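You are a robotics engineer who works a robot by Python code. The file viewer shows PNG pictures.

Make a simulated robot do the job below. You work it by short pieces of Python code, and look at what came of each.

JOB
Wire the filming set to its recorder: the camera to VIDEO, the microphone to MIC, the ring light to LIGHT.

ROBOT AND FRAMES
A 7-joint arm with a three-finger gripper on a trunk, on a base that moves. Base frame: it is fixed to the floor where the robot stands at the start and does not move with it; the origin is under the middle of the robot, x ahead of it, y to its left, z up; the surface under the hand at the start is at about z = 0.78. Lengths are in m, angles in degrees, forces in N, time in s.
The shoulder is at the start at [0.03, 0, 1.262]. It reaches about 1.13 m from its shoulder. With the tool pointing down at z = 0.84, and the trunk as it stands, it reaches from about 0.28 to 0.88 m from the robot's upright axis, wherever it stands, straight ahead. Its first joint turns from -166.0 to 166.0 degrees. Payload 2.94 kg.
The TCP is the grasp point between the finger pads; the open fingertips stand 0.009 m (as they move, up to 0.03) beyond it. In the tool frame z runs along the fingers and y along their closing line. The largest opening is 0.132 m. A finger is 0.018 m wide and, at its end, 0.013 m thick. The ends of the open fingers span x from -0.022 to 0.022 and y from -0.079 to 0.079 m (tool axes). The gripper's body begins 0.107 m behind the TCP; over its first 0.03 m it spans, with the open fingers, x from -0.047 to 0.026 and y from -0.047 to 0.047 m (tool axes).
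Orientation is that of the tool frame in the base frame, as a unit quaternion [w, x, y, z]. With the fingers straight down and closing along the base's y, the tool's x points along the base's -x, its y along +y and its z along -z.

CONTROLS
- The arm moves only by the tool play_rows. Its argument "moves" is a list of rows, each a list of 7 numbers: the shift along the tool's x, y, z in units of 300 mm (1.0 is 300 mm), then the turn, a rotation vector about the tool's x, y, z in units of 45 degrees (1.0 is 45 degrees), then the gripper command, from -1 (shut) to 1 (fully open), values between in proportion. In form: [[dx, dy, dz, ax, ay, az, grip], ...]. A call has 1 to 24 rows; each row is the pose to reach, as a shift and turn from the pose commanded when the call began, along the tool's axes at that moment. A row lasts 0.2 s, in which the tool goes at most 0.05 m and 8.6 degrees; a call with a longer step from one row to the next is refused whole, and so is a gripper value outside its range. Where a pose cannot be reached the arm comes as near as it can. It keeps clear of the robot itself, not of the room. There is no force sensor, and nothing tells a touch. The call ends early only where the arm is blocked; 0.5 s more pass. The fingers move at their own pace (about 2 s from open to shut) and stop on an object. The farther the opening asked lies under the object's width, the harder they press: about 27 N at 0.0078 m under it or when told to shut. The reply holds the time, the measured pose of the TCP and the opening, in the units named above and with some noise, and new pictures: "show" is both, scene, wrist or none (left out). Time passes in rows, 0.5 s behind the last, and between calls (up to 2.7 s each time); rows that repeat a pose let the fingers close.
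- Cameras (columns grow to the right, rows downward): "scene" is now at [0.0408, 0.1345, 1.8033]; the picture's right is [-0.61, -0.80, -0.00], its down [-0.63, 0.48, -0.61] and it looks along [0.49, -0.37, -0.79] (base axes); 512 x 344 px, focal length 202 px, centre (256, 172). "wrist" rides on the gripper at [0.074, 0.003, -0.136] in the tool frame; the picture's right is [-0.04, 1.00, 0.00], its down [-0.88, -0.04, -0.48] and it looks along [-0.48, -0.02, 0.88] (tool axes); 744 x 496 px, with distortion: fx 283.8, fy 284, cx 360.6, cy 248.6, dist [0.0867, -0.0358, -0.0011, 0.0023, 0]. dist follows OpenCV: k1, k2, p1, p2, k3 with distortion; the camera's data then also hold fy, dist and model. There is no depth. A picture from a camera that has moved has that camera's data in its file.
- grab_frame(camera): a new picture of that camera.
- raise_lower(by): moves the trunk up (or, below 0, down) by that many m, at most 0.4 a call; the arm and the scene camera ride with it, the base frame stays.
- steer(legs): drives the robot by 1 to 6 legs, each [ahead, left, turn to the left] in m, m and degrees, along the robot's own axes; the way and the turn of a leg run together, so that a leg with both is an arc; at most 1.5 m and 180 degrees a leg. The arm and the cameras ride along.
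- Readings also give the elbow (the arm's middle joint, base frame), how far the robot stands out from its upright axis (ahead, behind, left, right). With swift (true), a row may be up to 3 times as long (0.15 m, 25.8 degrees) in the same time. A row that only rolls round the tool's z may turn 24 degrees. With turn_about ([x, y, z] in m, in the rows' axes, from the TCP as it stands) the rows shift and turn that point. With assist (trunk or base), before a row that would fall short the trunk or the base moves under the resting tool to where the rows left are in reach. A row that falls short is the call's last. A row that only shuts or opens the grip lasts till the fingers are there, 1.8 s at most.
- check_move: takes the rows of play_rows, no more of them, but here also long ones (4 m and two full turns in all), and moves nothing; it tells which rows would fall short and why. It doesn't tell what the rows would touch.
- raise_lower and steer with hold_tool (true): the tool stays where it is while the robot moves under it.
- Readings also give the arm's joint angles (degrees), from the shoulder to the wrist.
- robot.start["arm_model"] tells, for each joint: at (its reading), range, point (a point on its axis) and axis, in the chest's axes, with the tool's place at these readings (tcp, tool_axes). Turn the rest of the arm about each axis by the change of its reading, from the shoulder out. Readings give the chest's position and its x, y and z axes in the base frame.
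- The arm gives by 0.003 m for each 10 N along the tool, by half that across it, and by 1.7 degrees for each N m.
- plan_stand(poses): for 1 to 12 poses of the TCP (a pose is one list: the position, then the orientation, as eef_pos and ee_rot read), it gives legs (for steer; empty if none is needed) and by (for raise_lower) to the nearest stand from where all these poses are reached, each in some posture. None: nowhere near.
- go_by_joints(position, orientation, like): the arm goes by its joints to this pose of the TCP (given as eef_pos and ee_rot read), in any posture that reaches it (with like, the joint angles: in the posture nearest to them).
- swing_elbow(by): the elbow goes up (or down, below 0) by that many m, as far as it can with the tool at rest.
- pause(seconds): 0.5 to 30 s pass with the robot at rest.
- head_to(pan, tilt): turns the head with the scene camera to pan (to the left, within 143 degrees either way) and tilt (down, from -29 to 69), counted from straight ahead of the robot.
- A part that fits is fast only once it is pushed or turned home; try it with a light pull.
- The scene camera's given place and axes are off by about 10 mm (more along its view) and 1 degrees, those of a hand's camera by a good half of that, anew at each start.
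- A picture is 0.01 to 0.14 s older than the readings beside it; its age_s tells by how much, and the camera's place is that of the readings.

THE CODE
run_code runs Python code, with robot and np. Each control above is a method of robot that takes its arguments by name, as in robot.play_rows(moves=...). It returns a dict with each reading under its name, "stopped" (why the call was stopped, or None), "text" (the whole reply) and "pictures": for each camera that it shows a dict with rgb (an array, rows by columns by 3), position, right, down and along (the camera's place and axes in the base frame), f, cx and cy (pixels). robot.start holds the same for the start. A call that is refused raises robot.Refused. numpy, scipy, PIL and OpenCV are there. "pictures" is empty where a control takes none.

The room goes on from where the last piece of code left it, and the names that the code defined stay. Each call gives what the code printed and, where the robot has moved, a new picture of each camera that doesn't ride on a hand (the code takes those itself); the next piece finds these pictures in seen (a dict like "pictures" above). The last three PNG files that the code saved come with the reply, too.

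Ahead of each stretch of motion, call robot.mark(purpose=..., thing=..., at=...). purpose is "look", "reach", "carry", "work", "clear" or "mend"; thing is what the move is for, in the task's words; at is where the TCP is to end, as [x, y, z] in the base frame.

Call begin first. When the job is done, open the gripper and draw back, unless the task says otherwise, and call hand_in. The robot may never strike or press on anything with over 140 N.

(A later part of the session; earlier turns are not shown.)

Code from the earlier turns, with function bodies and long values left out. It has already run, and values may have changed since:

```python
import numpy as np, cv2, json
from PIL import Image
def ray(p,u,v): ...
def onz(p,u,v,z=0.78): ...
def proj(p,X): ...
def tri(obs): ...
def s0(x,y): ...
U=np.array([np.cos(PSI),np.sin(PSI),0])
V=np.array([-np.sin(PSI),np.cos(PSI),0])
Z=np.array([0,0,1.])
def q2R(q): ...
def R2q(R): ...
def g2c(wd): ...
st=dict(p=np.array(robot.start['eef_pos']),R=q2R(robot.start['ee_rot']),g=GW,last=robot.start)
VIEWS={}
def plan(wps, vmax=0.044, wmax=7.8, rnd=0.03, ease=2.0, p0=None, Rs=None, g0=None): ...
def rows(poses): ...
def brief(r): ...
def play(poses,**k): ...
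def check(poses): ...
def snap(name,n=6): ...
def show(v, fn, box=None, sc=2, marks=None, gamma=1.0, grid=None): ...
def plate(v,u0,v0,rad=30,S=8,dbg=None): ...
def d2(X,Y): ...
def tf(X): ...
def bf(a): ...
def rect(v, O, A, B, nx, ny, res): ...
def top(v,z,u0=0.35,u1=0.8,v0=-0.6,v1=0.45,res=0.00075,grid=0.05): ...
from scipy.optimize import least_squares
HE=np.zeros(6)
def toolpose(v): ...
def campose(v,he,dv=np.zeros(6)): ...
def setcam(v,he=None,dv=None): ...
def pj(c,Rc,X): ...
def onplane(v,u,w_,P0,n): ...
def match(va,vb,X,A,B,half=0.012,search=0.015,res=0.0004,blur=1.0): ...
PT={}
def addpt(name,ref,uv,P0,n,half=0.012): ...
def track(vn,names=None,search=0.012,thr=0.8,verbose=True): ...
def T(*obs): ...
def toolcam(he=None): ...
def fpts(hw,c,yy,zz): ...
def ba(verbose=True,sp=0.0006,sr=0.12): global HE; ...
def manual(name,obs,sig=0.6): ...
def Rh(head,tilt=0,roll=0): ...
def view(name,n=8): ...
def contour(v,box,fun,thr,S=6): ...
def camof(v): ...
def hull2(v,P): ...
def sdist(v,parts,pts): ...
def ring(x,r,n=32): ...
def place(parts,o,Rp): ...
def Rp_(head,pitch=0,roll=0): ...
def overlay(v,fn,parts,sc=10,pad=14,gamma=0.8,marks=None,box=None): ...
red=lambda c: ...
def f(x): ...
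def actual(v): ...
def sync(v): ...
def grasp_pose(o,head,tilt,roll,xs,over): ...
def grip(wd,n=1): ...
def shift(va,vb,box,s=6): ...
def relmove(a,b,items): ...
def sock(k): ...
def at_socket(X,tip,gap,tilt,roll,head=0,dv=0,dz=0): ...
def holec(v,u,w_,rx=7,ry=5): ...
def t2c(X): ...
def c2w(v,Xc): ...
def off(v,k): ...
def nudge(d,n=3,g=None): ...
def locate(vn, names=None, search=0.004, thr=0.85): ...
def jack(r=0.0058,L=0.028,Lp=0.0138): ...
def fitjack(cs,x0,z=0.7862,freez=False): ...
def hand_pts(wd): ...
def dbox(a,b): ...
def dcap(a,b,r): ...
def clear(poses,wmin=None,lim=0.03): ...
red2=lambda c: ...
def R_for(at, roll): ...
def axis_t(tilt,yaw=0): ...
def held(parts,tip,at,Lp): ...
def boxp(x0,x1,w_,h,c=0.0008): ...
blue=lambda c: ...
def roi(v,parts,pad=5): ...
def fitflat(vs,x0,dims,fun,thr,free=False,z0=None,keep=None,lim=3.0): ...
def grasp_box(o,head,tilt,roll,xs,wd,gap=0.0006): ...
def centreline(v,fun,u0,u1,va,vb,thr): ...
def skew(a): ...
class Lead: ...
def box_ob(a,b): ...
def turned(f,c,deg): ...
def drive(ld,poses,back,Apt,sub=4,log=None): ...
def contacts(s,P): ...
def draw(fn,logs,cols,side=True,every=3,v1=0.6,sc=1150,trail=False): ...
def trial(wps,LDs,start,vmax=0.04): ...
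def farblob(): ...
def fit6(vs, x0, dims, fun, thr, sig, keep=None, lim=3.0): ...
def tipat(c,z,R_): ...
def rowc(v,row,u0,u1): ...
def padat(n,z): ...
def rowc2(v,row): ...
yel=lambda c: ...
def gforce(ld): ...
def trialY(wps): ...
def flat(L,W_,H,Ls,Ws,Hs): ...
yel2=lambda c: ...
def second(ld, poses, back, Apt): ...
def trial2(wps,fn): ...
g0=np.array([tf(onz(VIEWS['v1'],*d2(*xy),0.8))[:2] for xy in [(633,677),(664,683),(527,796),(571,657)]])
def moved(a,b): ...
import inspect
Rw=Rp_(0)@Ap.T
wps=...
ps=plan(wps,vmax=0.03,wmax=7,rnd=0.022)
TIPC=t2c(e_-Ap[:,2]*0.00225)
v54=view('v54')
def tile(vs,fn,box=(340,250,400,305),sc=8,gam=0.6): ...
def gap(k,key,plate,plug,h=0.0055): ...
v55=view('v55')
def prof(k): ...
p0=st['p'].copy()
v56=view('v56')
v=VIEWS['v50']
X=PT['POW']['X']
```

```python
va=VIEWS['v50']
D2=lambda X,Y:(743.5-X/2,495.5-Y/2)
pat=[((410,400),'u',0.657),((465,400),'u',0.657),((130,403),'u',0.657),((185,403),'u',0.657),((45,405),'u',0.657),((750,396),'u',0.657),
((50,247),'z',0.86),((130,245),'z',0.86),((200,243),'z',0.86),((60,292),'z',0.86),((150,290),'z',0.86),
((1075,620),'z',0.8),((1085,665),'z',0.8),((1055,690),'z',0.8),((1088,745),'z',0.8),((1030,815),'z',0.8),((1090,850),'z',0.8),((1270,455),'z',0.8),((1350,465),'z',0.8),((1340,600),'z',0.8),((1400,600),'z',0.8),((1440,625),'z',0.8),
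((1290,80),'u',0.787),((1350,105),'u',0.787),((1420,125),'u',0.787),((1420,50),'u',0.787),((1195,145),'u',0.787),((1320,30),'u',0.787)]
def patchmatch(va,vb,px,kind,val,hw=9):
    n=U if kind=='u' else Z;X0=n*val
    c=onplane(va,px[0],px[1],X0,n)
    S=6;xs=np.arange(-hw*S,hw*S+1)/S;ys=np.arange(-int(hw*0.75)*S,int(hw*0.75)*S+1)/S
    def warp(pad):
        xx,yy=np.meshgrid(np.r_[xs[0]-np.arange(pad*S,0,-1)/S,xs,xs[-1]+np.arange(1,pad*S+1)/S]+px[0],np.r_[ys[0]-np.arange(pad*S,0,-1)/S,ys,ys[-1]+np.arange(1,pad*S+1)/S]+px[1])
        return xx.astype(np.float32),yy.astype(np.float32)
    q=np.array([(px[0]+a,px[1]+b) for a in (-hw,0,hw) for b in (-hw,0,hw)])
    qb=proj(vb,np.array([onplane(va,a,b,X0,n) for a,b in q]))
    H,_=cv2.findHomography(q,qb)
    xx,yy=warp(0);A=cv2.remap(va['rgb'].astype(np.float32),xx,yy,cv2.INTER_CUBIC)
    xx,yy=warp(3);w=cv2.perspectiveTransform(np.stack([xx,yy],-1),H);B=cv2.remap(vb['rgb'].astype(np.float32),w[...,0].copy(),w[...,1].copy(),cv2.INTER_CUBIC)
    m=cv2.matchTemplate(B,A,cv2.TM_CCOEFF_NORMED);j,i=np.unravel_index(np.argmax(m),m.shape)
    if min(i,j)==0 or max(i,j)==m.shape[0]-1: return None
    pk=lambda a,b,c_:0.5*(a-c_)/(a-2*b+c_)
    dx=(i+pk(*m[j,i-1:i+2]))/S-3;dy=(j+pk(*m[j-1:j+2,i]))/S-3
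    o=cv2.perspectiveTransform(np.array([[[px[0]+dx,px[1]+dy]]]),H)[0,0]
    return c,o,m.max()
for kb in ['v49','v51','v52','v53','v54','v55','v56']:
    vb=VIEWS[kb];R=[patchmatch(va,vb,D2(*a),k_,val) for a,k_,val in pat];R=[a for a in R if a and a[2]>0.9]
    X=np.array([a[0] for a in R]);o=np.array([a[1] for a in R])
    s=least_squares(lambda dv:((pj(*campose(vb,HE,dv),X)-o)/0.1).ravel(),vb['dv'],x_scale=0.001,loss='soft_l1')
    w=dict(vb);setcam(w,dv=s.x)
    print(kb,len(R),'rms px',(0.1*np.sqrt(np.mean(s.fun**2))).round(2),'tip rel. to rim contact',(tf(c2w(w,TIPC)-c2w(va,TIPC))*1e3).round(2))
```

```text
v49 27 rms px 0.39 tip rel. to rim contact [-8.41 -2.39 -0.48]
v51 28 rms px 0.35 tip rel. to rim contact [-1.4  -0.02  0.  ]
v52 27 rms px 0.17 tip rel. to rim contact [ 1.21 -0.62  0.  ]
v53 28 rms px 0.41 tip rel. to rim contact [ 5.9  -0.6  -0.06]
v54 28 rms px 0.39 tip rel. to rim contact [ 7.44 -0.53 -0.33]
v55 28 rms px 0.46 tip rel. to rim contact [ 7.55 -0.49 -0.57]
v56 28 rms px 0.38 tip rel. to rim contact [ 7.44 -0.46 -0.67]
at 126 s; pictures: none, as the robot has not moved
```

```python
pe=bf([0.47,0.07,0.97])
robot.mark(purpose='clear',thing="yellow lead's plug in the ring light's POWER socket",at=[float(a) for a in pe.round(4)])
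r=grip(0.024)
v57=view('v57');locate('v57',['lOUT','lMIC','lLIG','lPHO','lVID','bluefl','teal'])
prof('v56');prof('v57')
print('label',shift(v56,v57,(356,281,380,297)),'plug',shift(v56,v57,(358,222,380,250)))
tile(['v55','v56','v57'],'a.png')
show(v57,'b.png',box=(310,190,440,320),sc=7,gamma=0.55)
p0=st['p'].copy()
wps=[(p0+0.026*Z-0.006*U,Rw,0.026),(bf([0.56,-0.025,0.915]),Rh(0,14,0),0.075),(pe,Rh(0,25,0),0.132)]
ps=plan(wps,vmax=0.04,wmax=7,rnd=0.018)
print(len(ps));clear(ps,lim=0.05);check(ps)
for p_,R_,g_ in ps: print(tf(p_).round(3),round(g_,3))
```

```text
t 127.3 stop None pos [0.6005, -0.1833, 0.8439] err mm [-0.8  1.9 -0.7] deg [ 0.09 -0.09 -0.  ] w 0.024 J [18.4, 46.3, 13.4, 100.2, 4.1, 11.8, -9.4] chest [0.0071, -0.0016, 1.2563]
dv [-0.8 -1.4  0.6] [-0.05  0.06 -0.12] {'teal': [-0.1, -0.1], 'lMIC': [-0.1, -0.0], 'lOUT': [0.1, 0.2]}
         [268 269 270 271 272 273 274 275 276 277 278 279 280 281 282 283 284 285 286 287 288 289 290 291]
v56 gray [39 44 51 56 60 62 51 44 46 49 51 38 15  7  8  8  7 13 36 51 54 54 52 48]
v56 yel  [65 72 79 84 83 70 46 23 11  9 10 10  9  8  7  7  7  8 10 12 13 13 12 12]
v56 [ 0.6283 -0.0447  0.8448] tilt 8.05
         [268 269 270 271 272 273 274 275 276 277 278 279 280 281 282 283 284 285 286 287 288 289 290 291]
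v57 gray [ 51  55  63  70  78  91 109 121 124  97  61  59  64  68  63  27  14  14  13  11  16  39  63  66]
v57 yel  [ 82  89  98 108 121 136 151 155 138  98  55  29  21  21  20  20  19  17  15  14  14  15  16  16]
v57 [ 0.6259 -0.0448  0.8451] tilt 7.96
label (array([0.5, 3. ]), 0.98) plug (array([ 1.83, -0.83]), 0.61)
b.png box (310, 190, 440, 320) sc 7
Traceback (most recent call last):
  File "code104", line 10, in <module>
    wps=[(p0+0.026*Z-0.006*U,Rw,0.026),(bf([0.56,-0.025,0.915]),Rh(0,14,0),0.075),(pe,Rh(0,25,0),0.132)]
                                                                ~~^^^^^^^^
  File "code12", line 57, in Rh
    def Rh(head,tilt=0,roll=0): return Rt(-13+head,tilt,roll)
                                       ~~^^^^^^^^^^^^^^^^^^^^
TypeError: 'numpy.ndarray' object is not callable
at 127 s; pictures: scene, a.png, b.png
```

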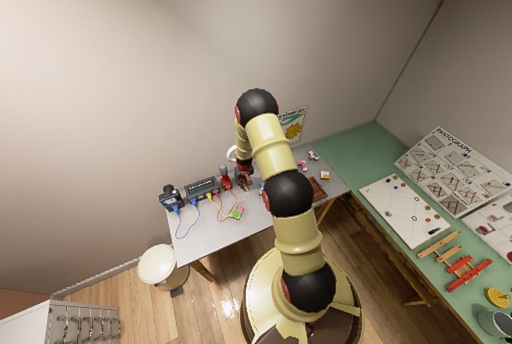

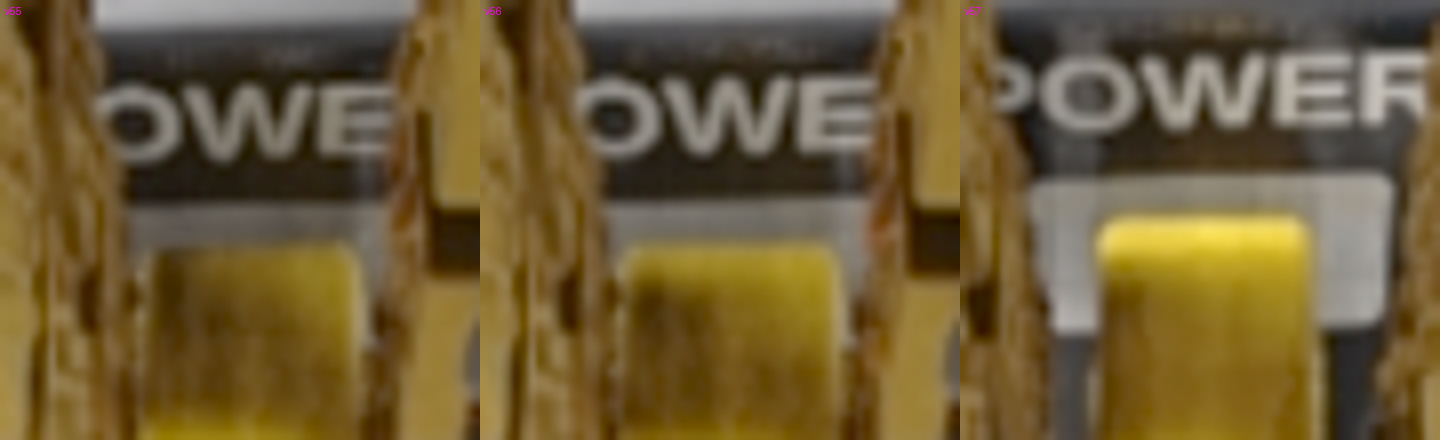

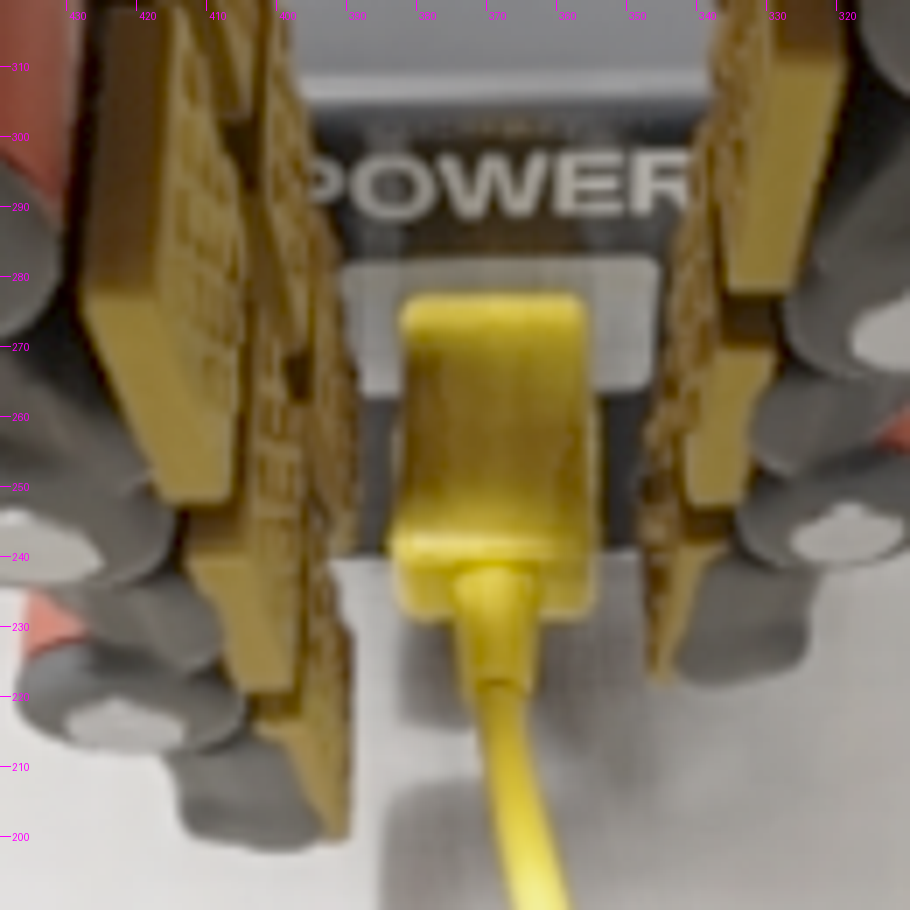

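```python
import linecache
src=None
for k,c in list(linecache.cache.items()):
    if k.startswith('code') and len(c)>2:
        L=c[2]
        for i,l in enumerate(L):
            if l.startswith('def Rt('):
                j=i+1
                while j<len(L) and L[j].startswith((' ','\t')): j+=1
                src=''.join(L[i:j])
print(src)
if src: exec(src,globals())
print(np.abs(Rh(0,8,0)-Rw).max())
gap('v57','POW',282.7,277.55)
p0=st['p'].copy()
wps=[(p0+0.026*Z-0.006*U,Rw,0.026),(bf([0.56,-0.025,0.915]),Rh(0,14,0),0.075),(pe,Rh(0,25,0),0.132)]
ps=plan(wps,vmax=0.04,wmax=7,rnd=0.018)
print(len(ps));clear(ps,lim=0.05);check(ps)
for p_,R_,g_ in ps: print(tf(p_).round(3),round(g_,3))
```

```text
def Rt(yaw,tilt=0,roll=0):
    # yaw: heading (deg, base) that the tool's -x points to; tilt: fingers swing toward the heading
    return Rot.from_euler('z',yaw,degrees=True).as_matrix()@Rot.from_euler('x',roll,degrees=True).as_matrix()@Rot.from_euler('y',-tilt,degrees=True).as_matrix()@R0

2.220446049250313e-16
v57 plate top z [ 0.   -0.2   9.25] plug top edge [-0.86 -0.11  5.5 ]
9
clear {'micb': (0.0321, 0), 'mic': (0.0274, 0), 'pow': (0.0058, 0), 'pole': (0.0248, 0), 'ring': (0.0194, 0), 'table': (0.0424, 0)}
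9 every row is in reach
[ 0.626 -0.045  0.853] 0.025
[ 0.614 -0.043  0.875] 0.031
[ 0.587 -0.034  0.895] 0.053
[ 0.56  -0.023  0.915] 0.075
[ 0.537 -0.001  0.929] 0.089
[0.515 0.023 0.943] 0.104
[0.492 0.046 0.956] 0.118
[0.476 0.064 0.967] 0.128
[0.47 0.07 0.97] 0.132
at 127 s; pictures: scene
```

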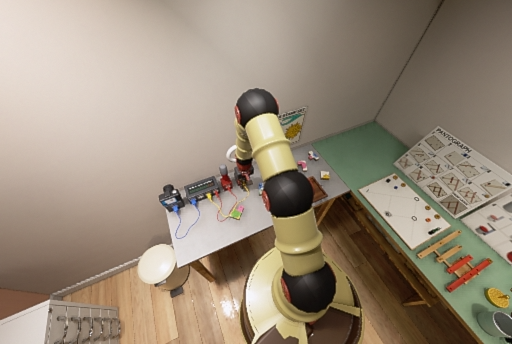

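```python
def front(v,key,res=0.0001,hv=0.02,hz=0.016):
    X=PT[key]['X'];vv,zz=np.meshgrid(np.arange(hv,-hv,-res),np.arange(hz,-hz,-res))
    P=X+vv.reshape(-1,1)*V+zz.reshape(-1,1)*Z;q=proj(v,P).reshape(vv.shape+(2,)).astype(np.float32)
    return cv2.remap(v['rgb'].astype(np.float32),q[...,0].copy(),q[...,1].copy(),cv2.INTER_CUBIC),vv[0],zz[:,0]
def edges(v,key,v0=-0.005,v1=0.004):
    a,vv,zz=front(v,key);m=(vv>v0)&(vv<v1);p=a[:,m].mean(1);b=p[:,2];y=p[:,0]-p[:,2]
    def cross(f,z0,z1):
        s=(zz<z0)&(zz>z1);g=np.gradient(cv2.GaussianBlur(f.reshape(-1,1),(1,0),0,sigmaY=3).ravel())[s];g=np.clip(g-g.max()*0.3,0,None);return (g*zz[s]).sum()/g.sum()*1e3
    return cross(b,0.0115,0.0072),cross(y,0.0075,0.002)
ims=[]
for k in ['v49','v50','v52','v55','v56','v57']:
    e=edges(VIEWS[k],'LIG');print(k,'LIG plate top %.2f plug top %.2f diff %.2f'%(e[0],e[1],e[0]-e[1]))
for k in ['v54','v55','v56','v57']:
    e=edges(VIEWS[k],'POW');print(k,'POW plate top %.2f plug top %.2f diff %.2f'%(e[0],e[1],e[0]-e[1]))
for k in ['v44','v45']:
    e=edges(VIEWS[k],'LIG');print(k,'LIG plate top %.2f plug top %.2f diff %.2f'%(e[0],e[1],e[0]-e[1]))
A=np.hstack([front(VIEWS[k],key)[0] for k,key in (('v45','LIG'),('v49','LIG'),('v57','LIG'),('v57','POW'))])
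Image.fromarray((255*np.clip(A/220,0,1)**0.65).astype(np.uint8)).save('a.png')
```

```text
v49 LIG plate top 9.41 plug top 5.14 diff 4.27
v50 LIG plate top 9.64 plug top 5.59 diff 4.05
v52 LIG plate top 9.69 plug top 5.42 diff 4.27
v55 LIG plate top 9.68 plug top 5.37 diff 4.31
v56 LIG plate top 9.80 plug top 5.42 diff 4.37
v57 LIG plate top 9.71 plug top 5.21 diff 4.50
v54 POW plate top 8.92 plug top 4.09 diff 4.83
v55 POW plate top 8.91 plug top 3.92 diff 4.99
v56 POW plate top 8.64 plug top 3.68 diff 4.97
v57 POW plate top 9.15 plug top 4.18 diff 4.96
v44 LIG plate top 9.32 plug top 5.03 diff 4.28
v45 LIG plate top 9.32 plug top 4.92 diff 4.40
at 127 s; pictures: a.png
```

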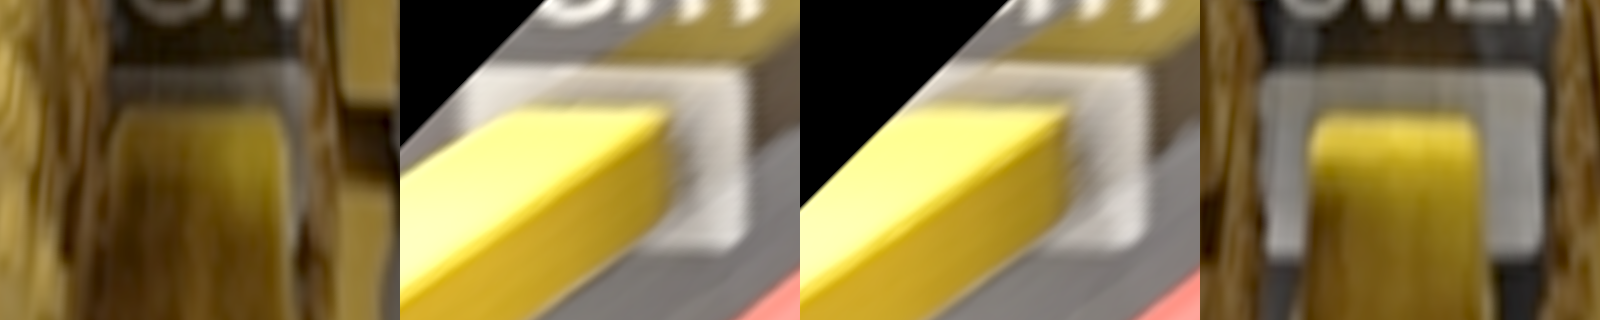

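```python
for k in ['v42','v43']:
    g=VIEWS[k]['rgb'].astype(float).mean(2)
    print(k,'rows',np.arange(276,304));print(k,'    ',g[276:304,362:374].mean(1).round(0).astype(int))
Rl=VIEWS['v42']['tp'][1]
for k in ['v42','v43','v44','v45']:
    v=VIEWS[k];p_,R_=actual(v)
    print(k,tf(p_+R_@np.array([-0.0345,0,0.0285])-PT['LIG']['X']).round(5)*1e3)
show(VIEWS['v43'],'a.png',sc=2,gamma=0.7)
```

```text
v42 rows [276 277 278 279 280 281 282 283 284 285 286 287 288 289 290 291 292 293 294 295 296 297 298 299 300 301 302 303]
v42      [ 76  78  65  59  62  62  60  58  58  78 103 106  83  35  12  15  18  20  48  93 103 101 101 100  98  76  30  13]
v43 rows [276 277 278 279 280 281 282 283 284 285 286 287 288 289 290 291 292 293 294 295 296 297 298 299 300 301 302 303]
v43      [59 52 37 31 31 30 29 23 19 31 35 37 39 40 35 22 23 27 27 28 38 47 42 46 56 45 35 46]
v42 [-6.18  0.1  -0.6 ]
v43 [ 3.06  0.02 -1.58]
v44 [ 9.79  0.37 -1.74]
v45 [ 9.78  0.34 -1.58]
a.png box (0, 0, 744, 496) sc 2
at 127 s; pictures: a.png
```

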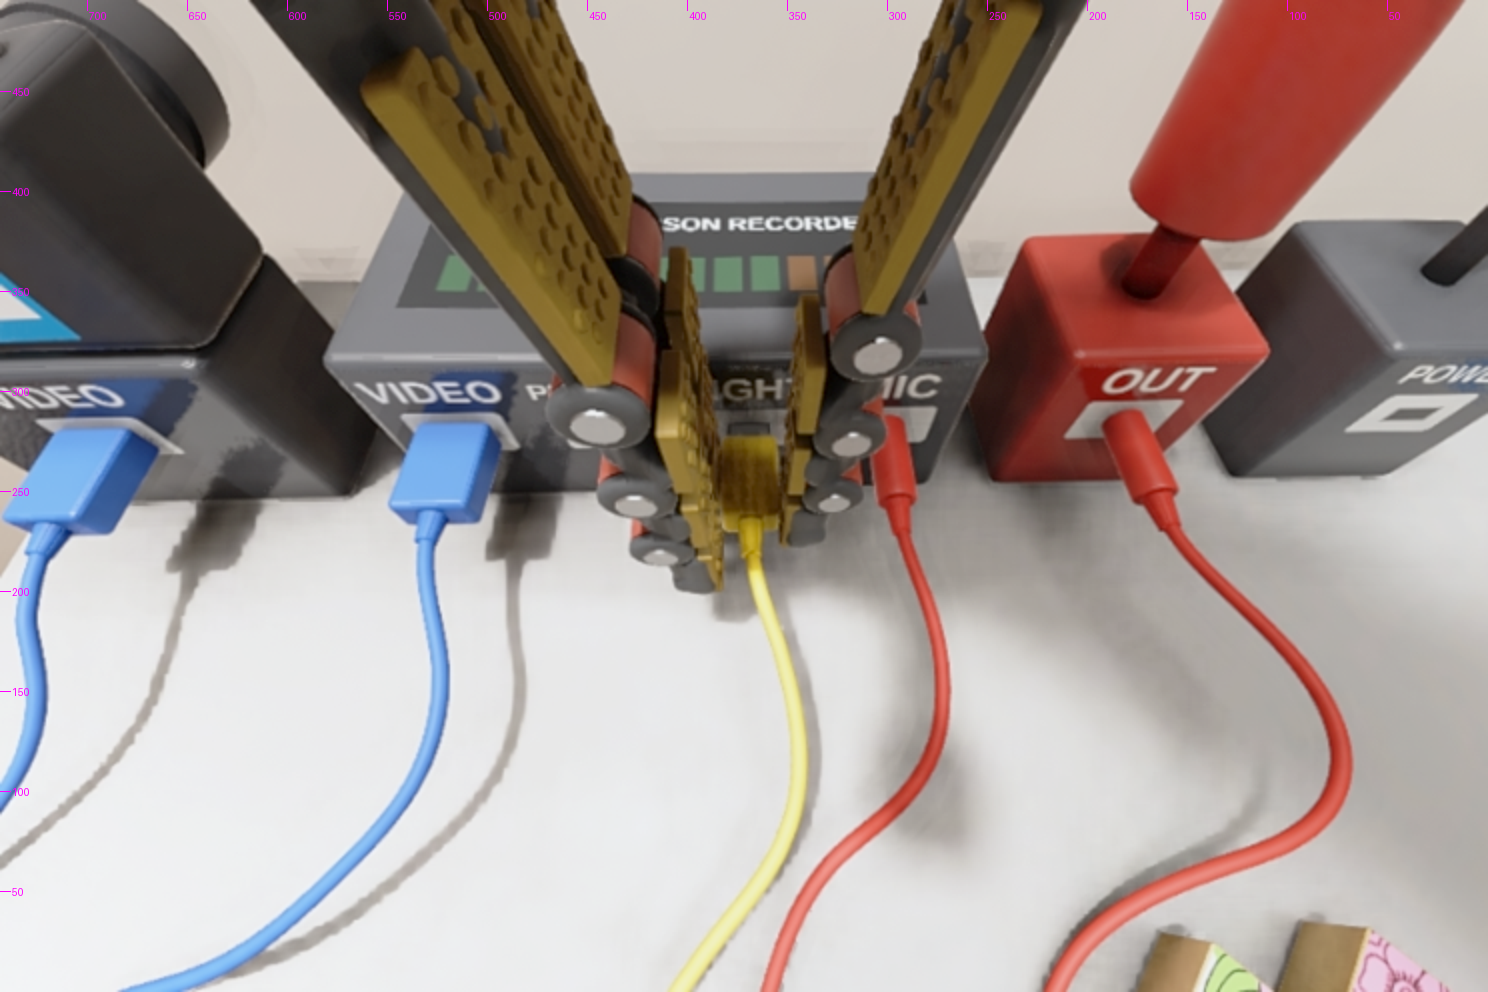

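```python
r=play(ps)
v58=view('v58');locate('v58',['lOUT','lMIC','lLIG','lPHO','lVID','lPOW','lCAM','bluefl','teal'])
show(v58,'a.png',sc=2,gamma=0.8)
q=proj(v58,np.array([PT[k]['X'] for k in ('CAM','POW')]));print(q)
show(v58,'b.png',box=(max(0,q[1,0]-50),q[:,1].min()-70,min(744,q[0,0]+50),q[:,1].max()+60),sc=4,gamma=0.8)
```

```text
t 129.6 stop None pos [0.4736, -0.0364, 0.9695] err mm [-0.1  1.1 -0.5] deg [-0.    0.37 -0.06] w 0.1321 J [1.9, 3.9, 40.7, 123.0, 21.5, -13.0, -10.7] chest [0.0042, 0.0006, 1.2569]
dv [-0.5 -0.1  0.6] [-0.07 -0.01 -0.04] {'bluefl': [-0.2, 0.1], 'teal': [-0.1, -0.3], 'lPHO': [0.1, 0.0], 'lLIG': [0.0, -0.1], 'lMIC': [-0.0, -0.1], 'lOUT': [0.1, 0.2], 'lPOW': [0.1, 0.2]}
a.png box (0, 0, 744, 496) sc 2
[[586.6973 240.7612]
 [281.2438 248.7411]]
b.png box (231, 170, 636, 308) sc 4
at 130 s; pictures: scene, a.png, b.png
```

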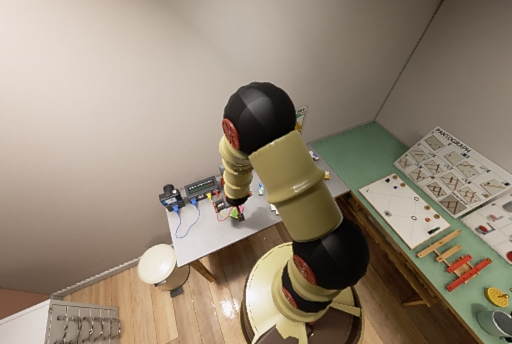

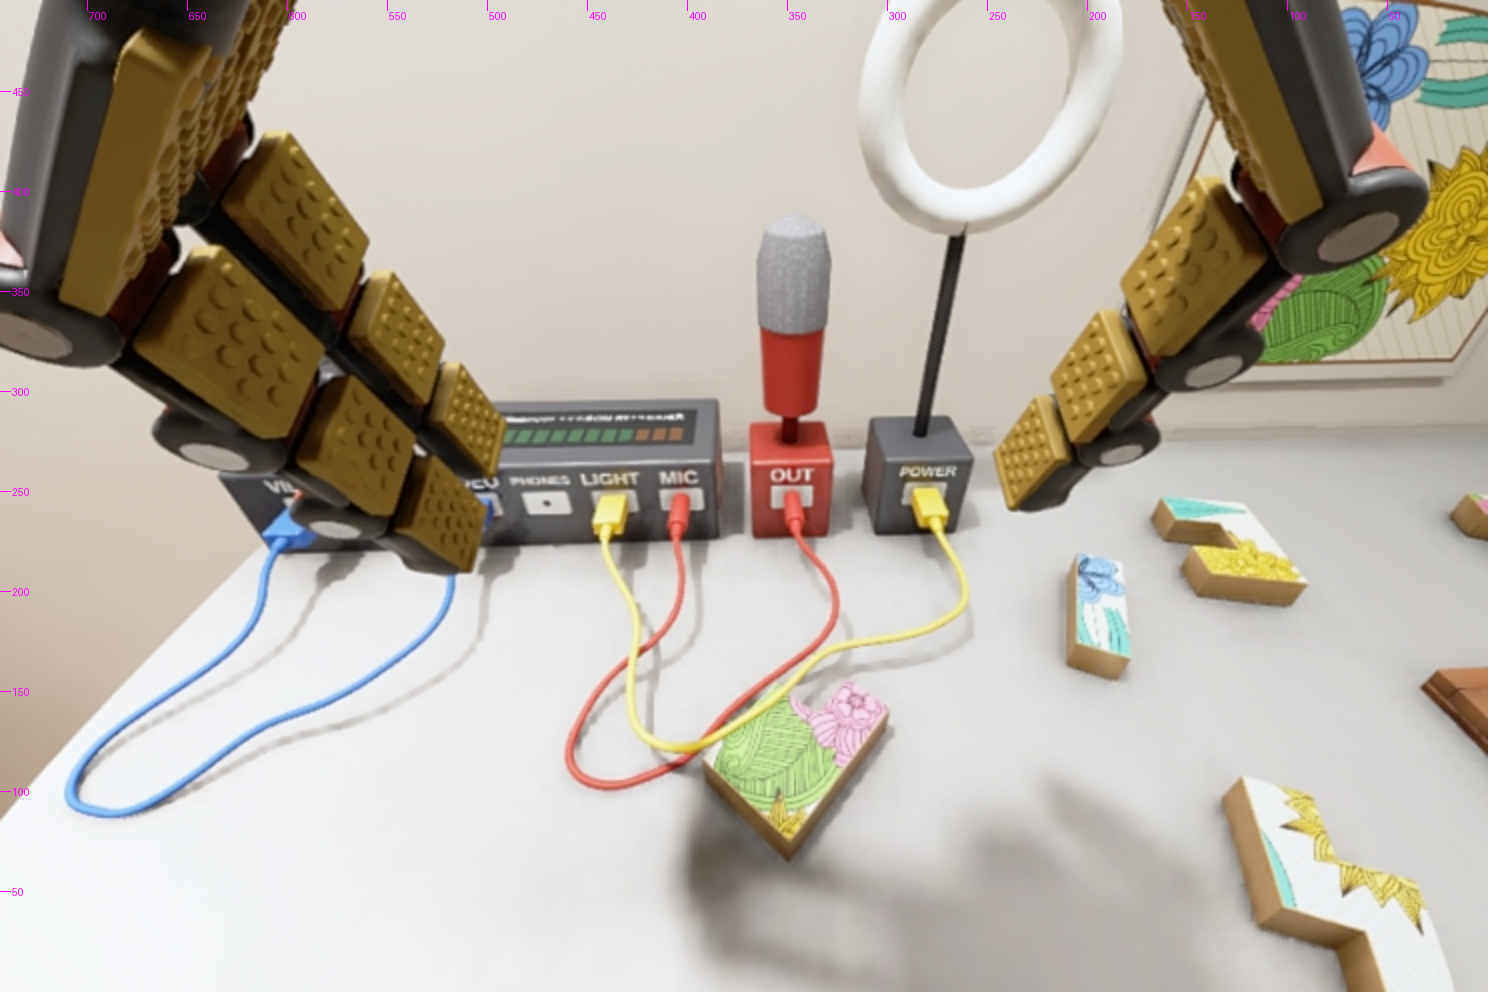

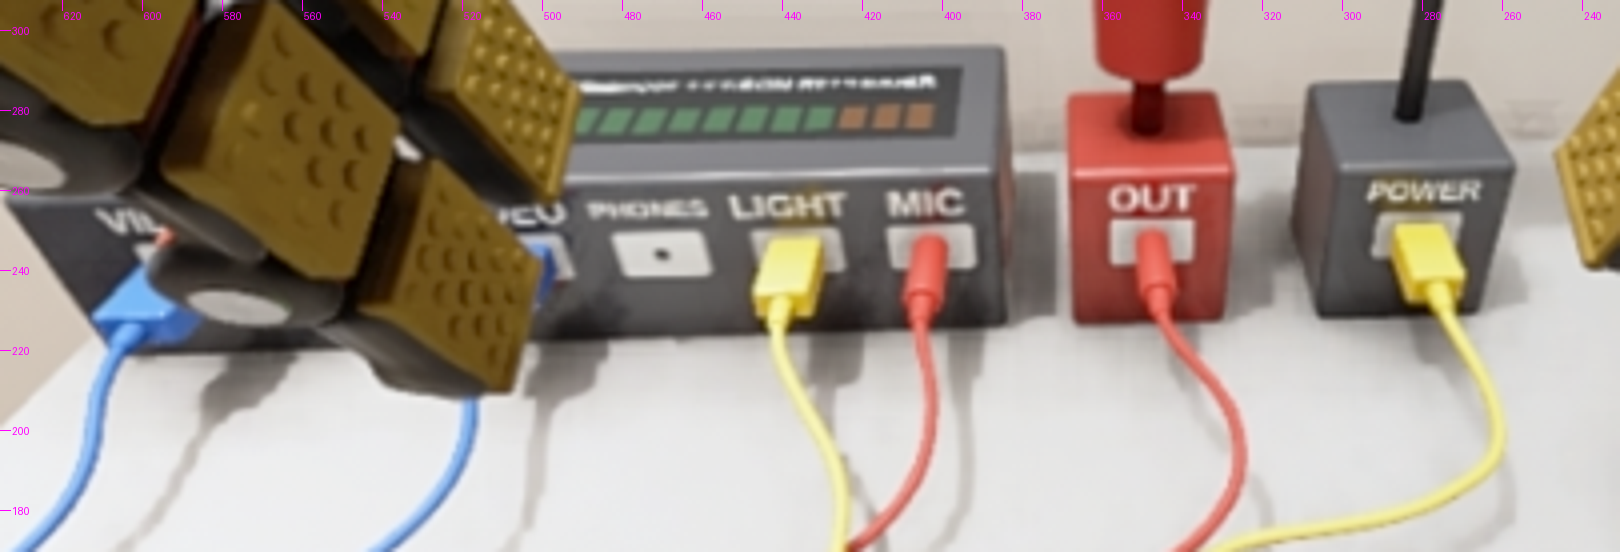

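```python
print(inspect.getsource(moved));print(g0)
for key in ('LIG','POW'):
    e=edges(v58,key);print(key,'plate top %.2f plug top %.2f diff %.2f'%(e[0],e[1],e[0]-e[1]))
pts=np.array([tf(onz(v58,*D2(*a),0.8)) for a in [(853,705),(888,708),(788,846),(705,760)]]);print(pts.round(4))
try: print(moved(g0,pts))
except Exception as ex: print('err',ex)
for k in ('bluefl','teal','yelC','pinkL','pinkL2','jig','screw','trayc'):
    print(k,proj(v58,PT[k]['X'])[0].round(1))
show(v58,'a.png',box=(0,0,420,300),sc=3,gamma=0.8,marks=[proj(v58,PT[k]['X'])[0] for k in ('bluefl','teal','yelC','pinkL','pinkL2','jig','screw','trayc','pinkfl')])
s=robot.grab_frame(camera='scene')['pictures']['scene']['rgb']
a=Image.fromarray(s).crop((145,130,355,260)).resize((840,520),Image.BICUBIC);b=Image.fromarray(robot.start['pictures']['scene']['rgb']).crop((145,130,355,260)).resize((840,520),Image.BICUBIC)
Image.fromarray(np.hstack([np.array(b),np.array(a)])).save('b.png')
```

```text
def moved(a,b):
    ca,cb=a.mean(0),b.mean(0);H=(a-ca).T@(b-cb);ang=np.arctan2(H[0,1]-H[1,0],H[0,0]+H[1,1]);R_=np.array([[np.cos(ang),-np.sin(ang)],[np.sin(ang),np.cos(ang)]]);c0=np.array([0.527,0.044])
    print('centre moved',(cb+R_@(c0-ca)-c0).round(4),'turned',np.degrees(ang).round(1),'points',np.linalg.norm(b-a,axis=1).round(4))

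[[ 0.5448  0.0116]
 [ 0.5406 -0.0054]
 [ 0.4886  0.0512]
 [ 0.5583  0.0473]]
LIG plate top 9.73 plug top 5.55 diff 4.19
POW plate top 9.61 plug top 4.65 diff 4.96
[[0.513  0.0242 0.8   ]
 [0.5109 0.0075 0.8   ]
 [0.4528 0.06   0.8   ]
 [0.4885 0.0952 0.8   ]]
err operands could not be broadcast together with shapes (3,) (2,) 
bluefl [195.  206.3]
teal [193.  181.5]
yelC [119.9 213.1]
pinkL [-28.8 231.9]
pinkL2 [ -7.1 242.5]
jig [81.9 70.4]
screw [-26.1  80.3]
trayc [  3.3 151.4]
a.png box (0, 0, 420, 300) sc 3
at 130 s; pictures: a.png, b.png
```

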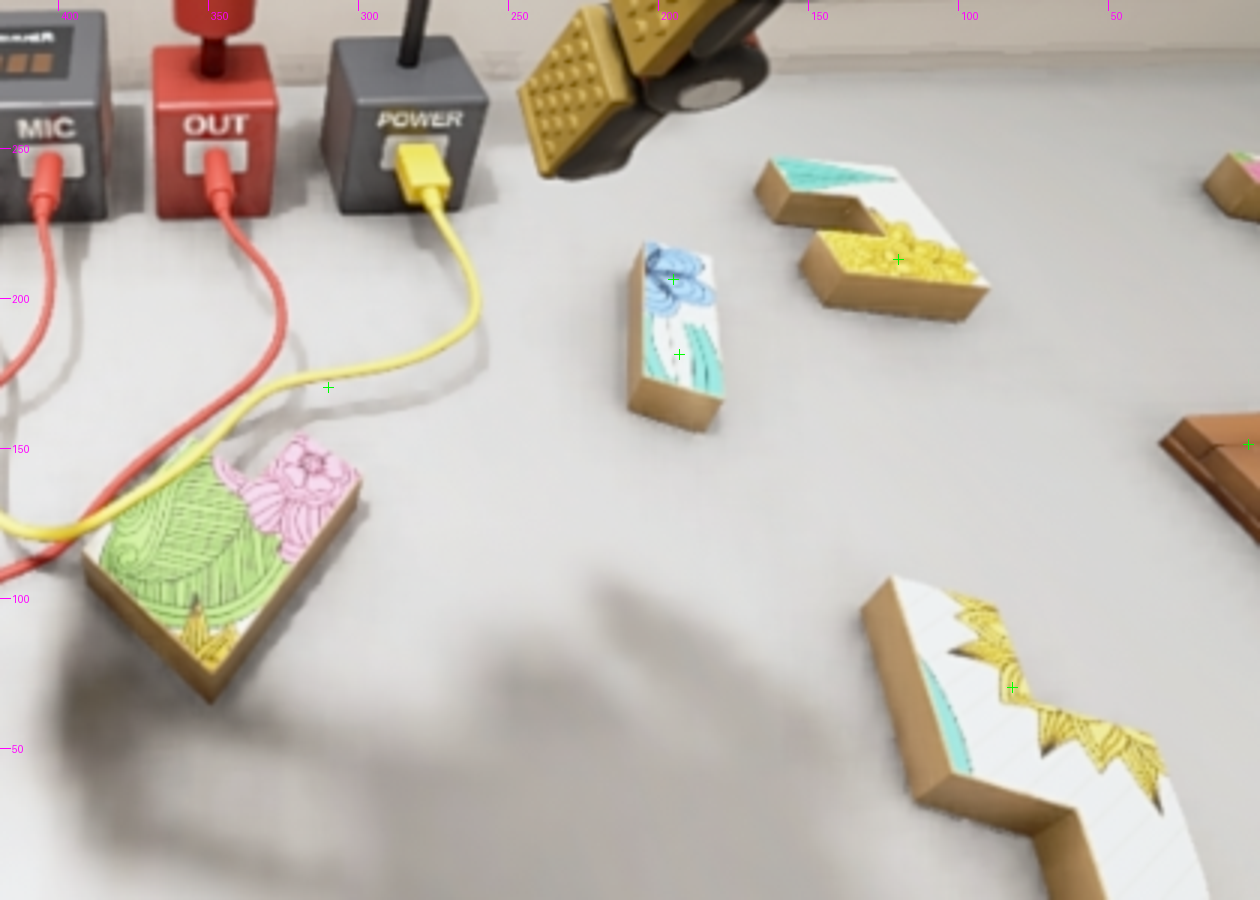

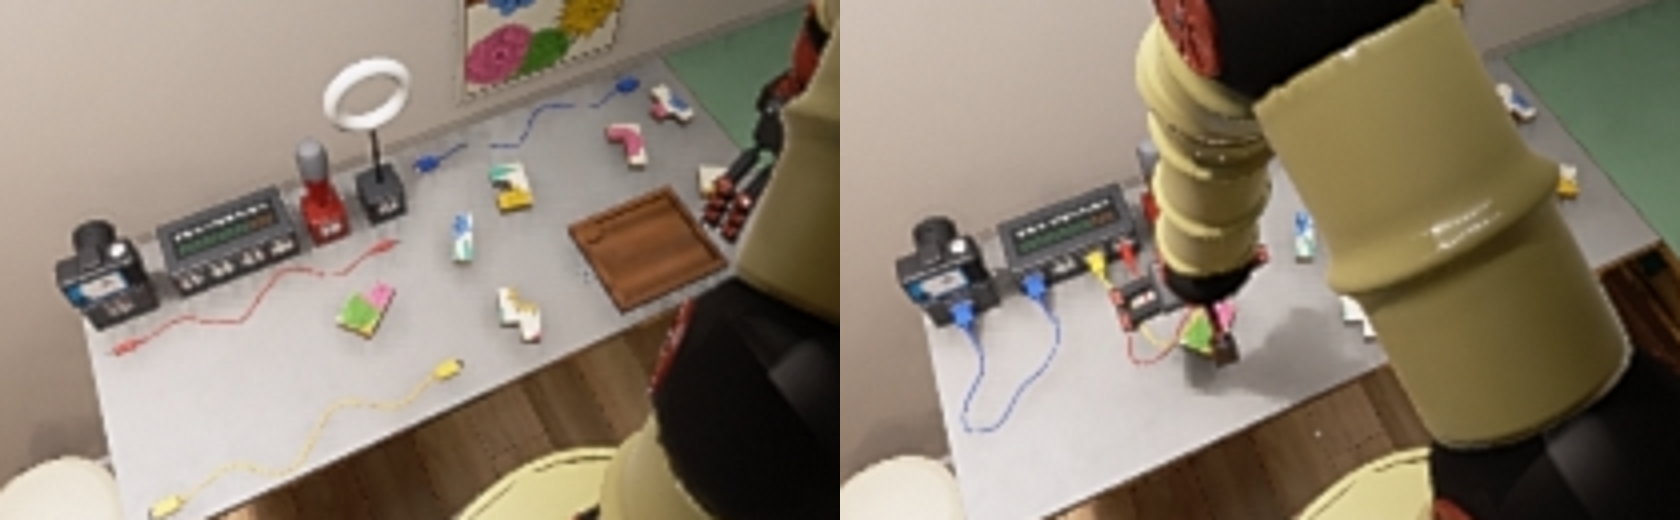

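Request:
hand_in()

```text
Handed in.
```

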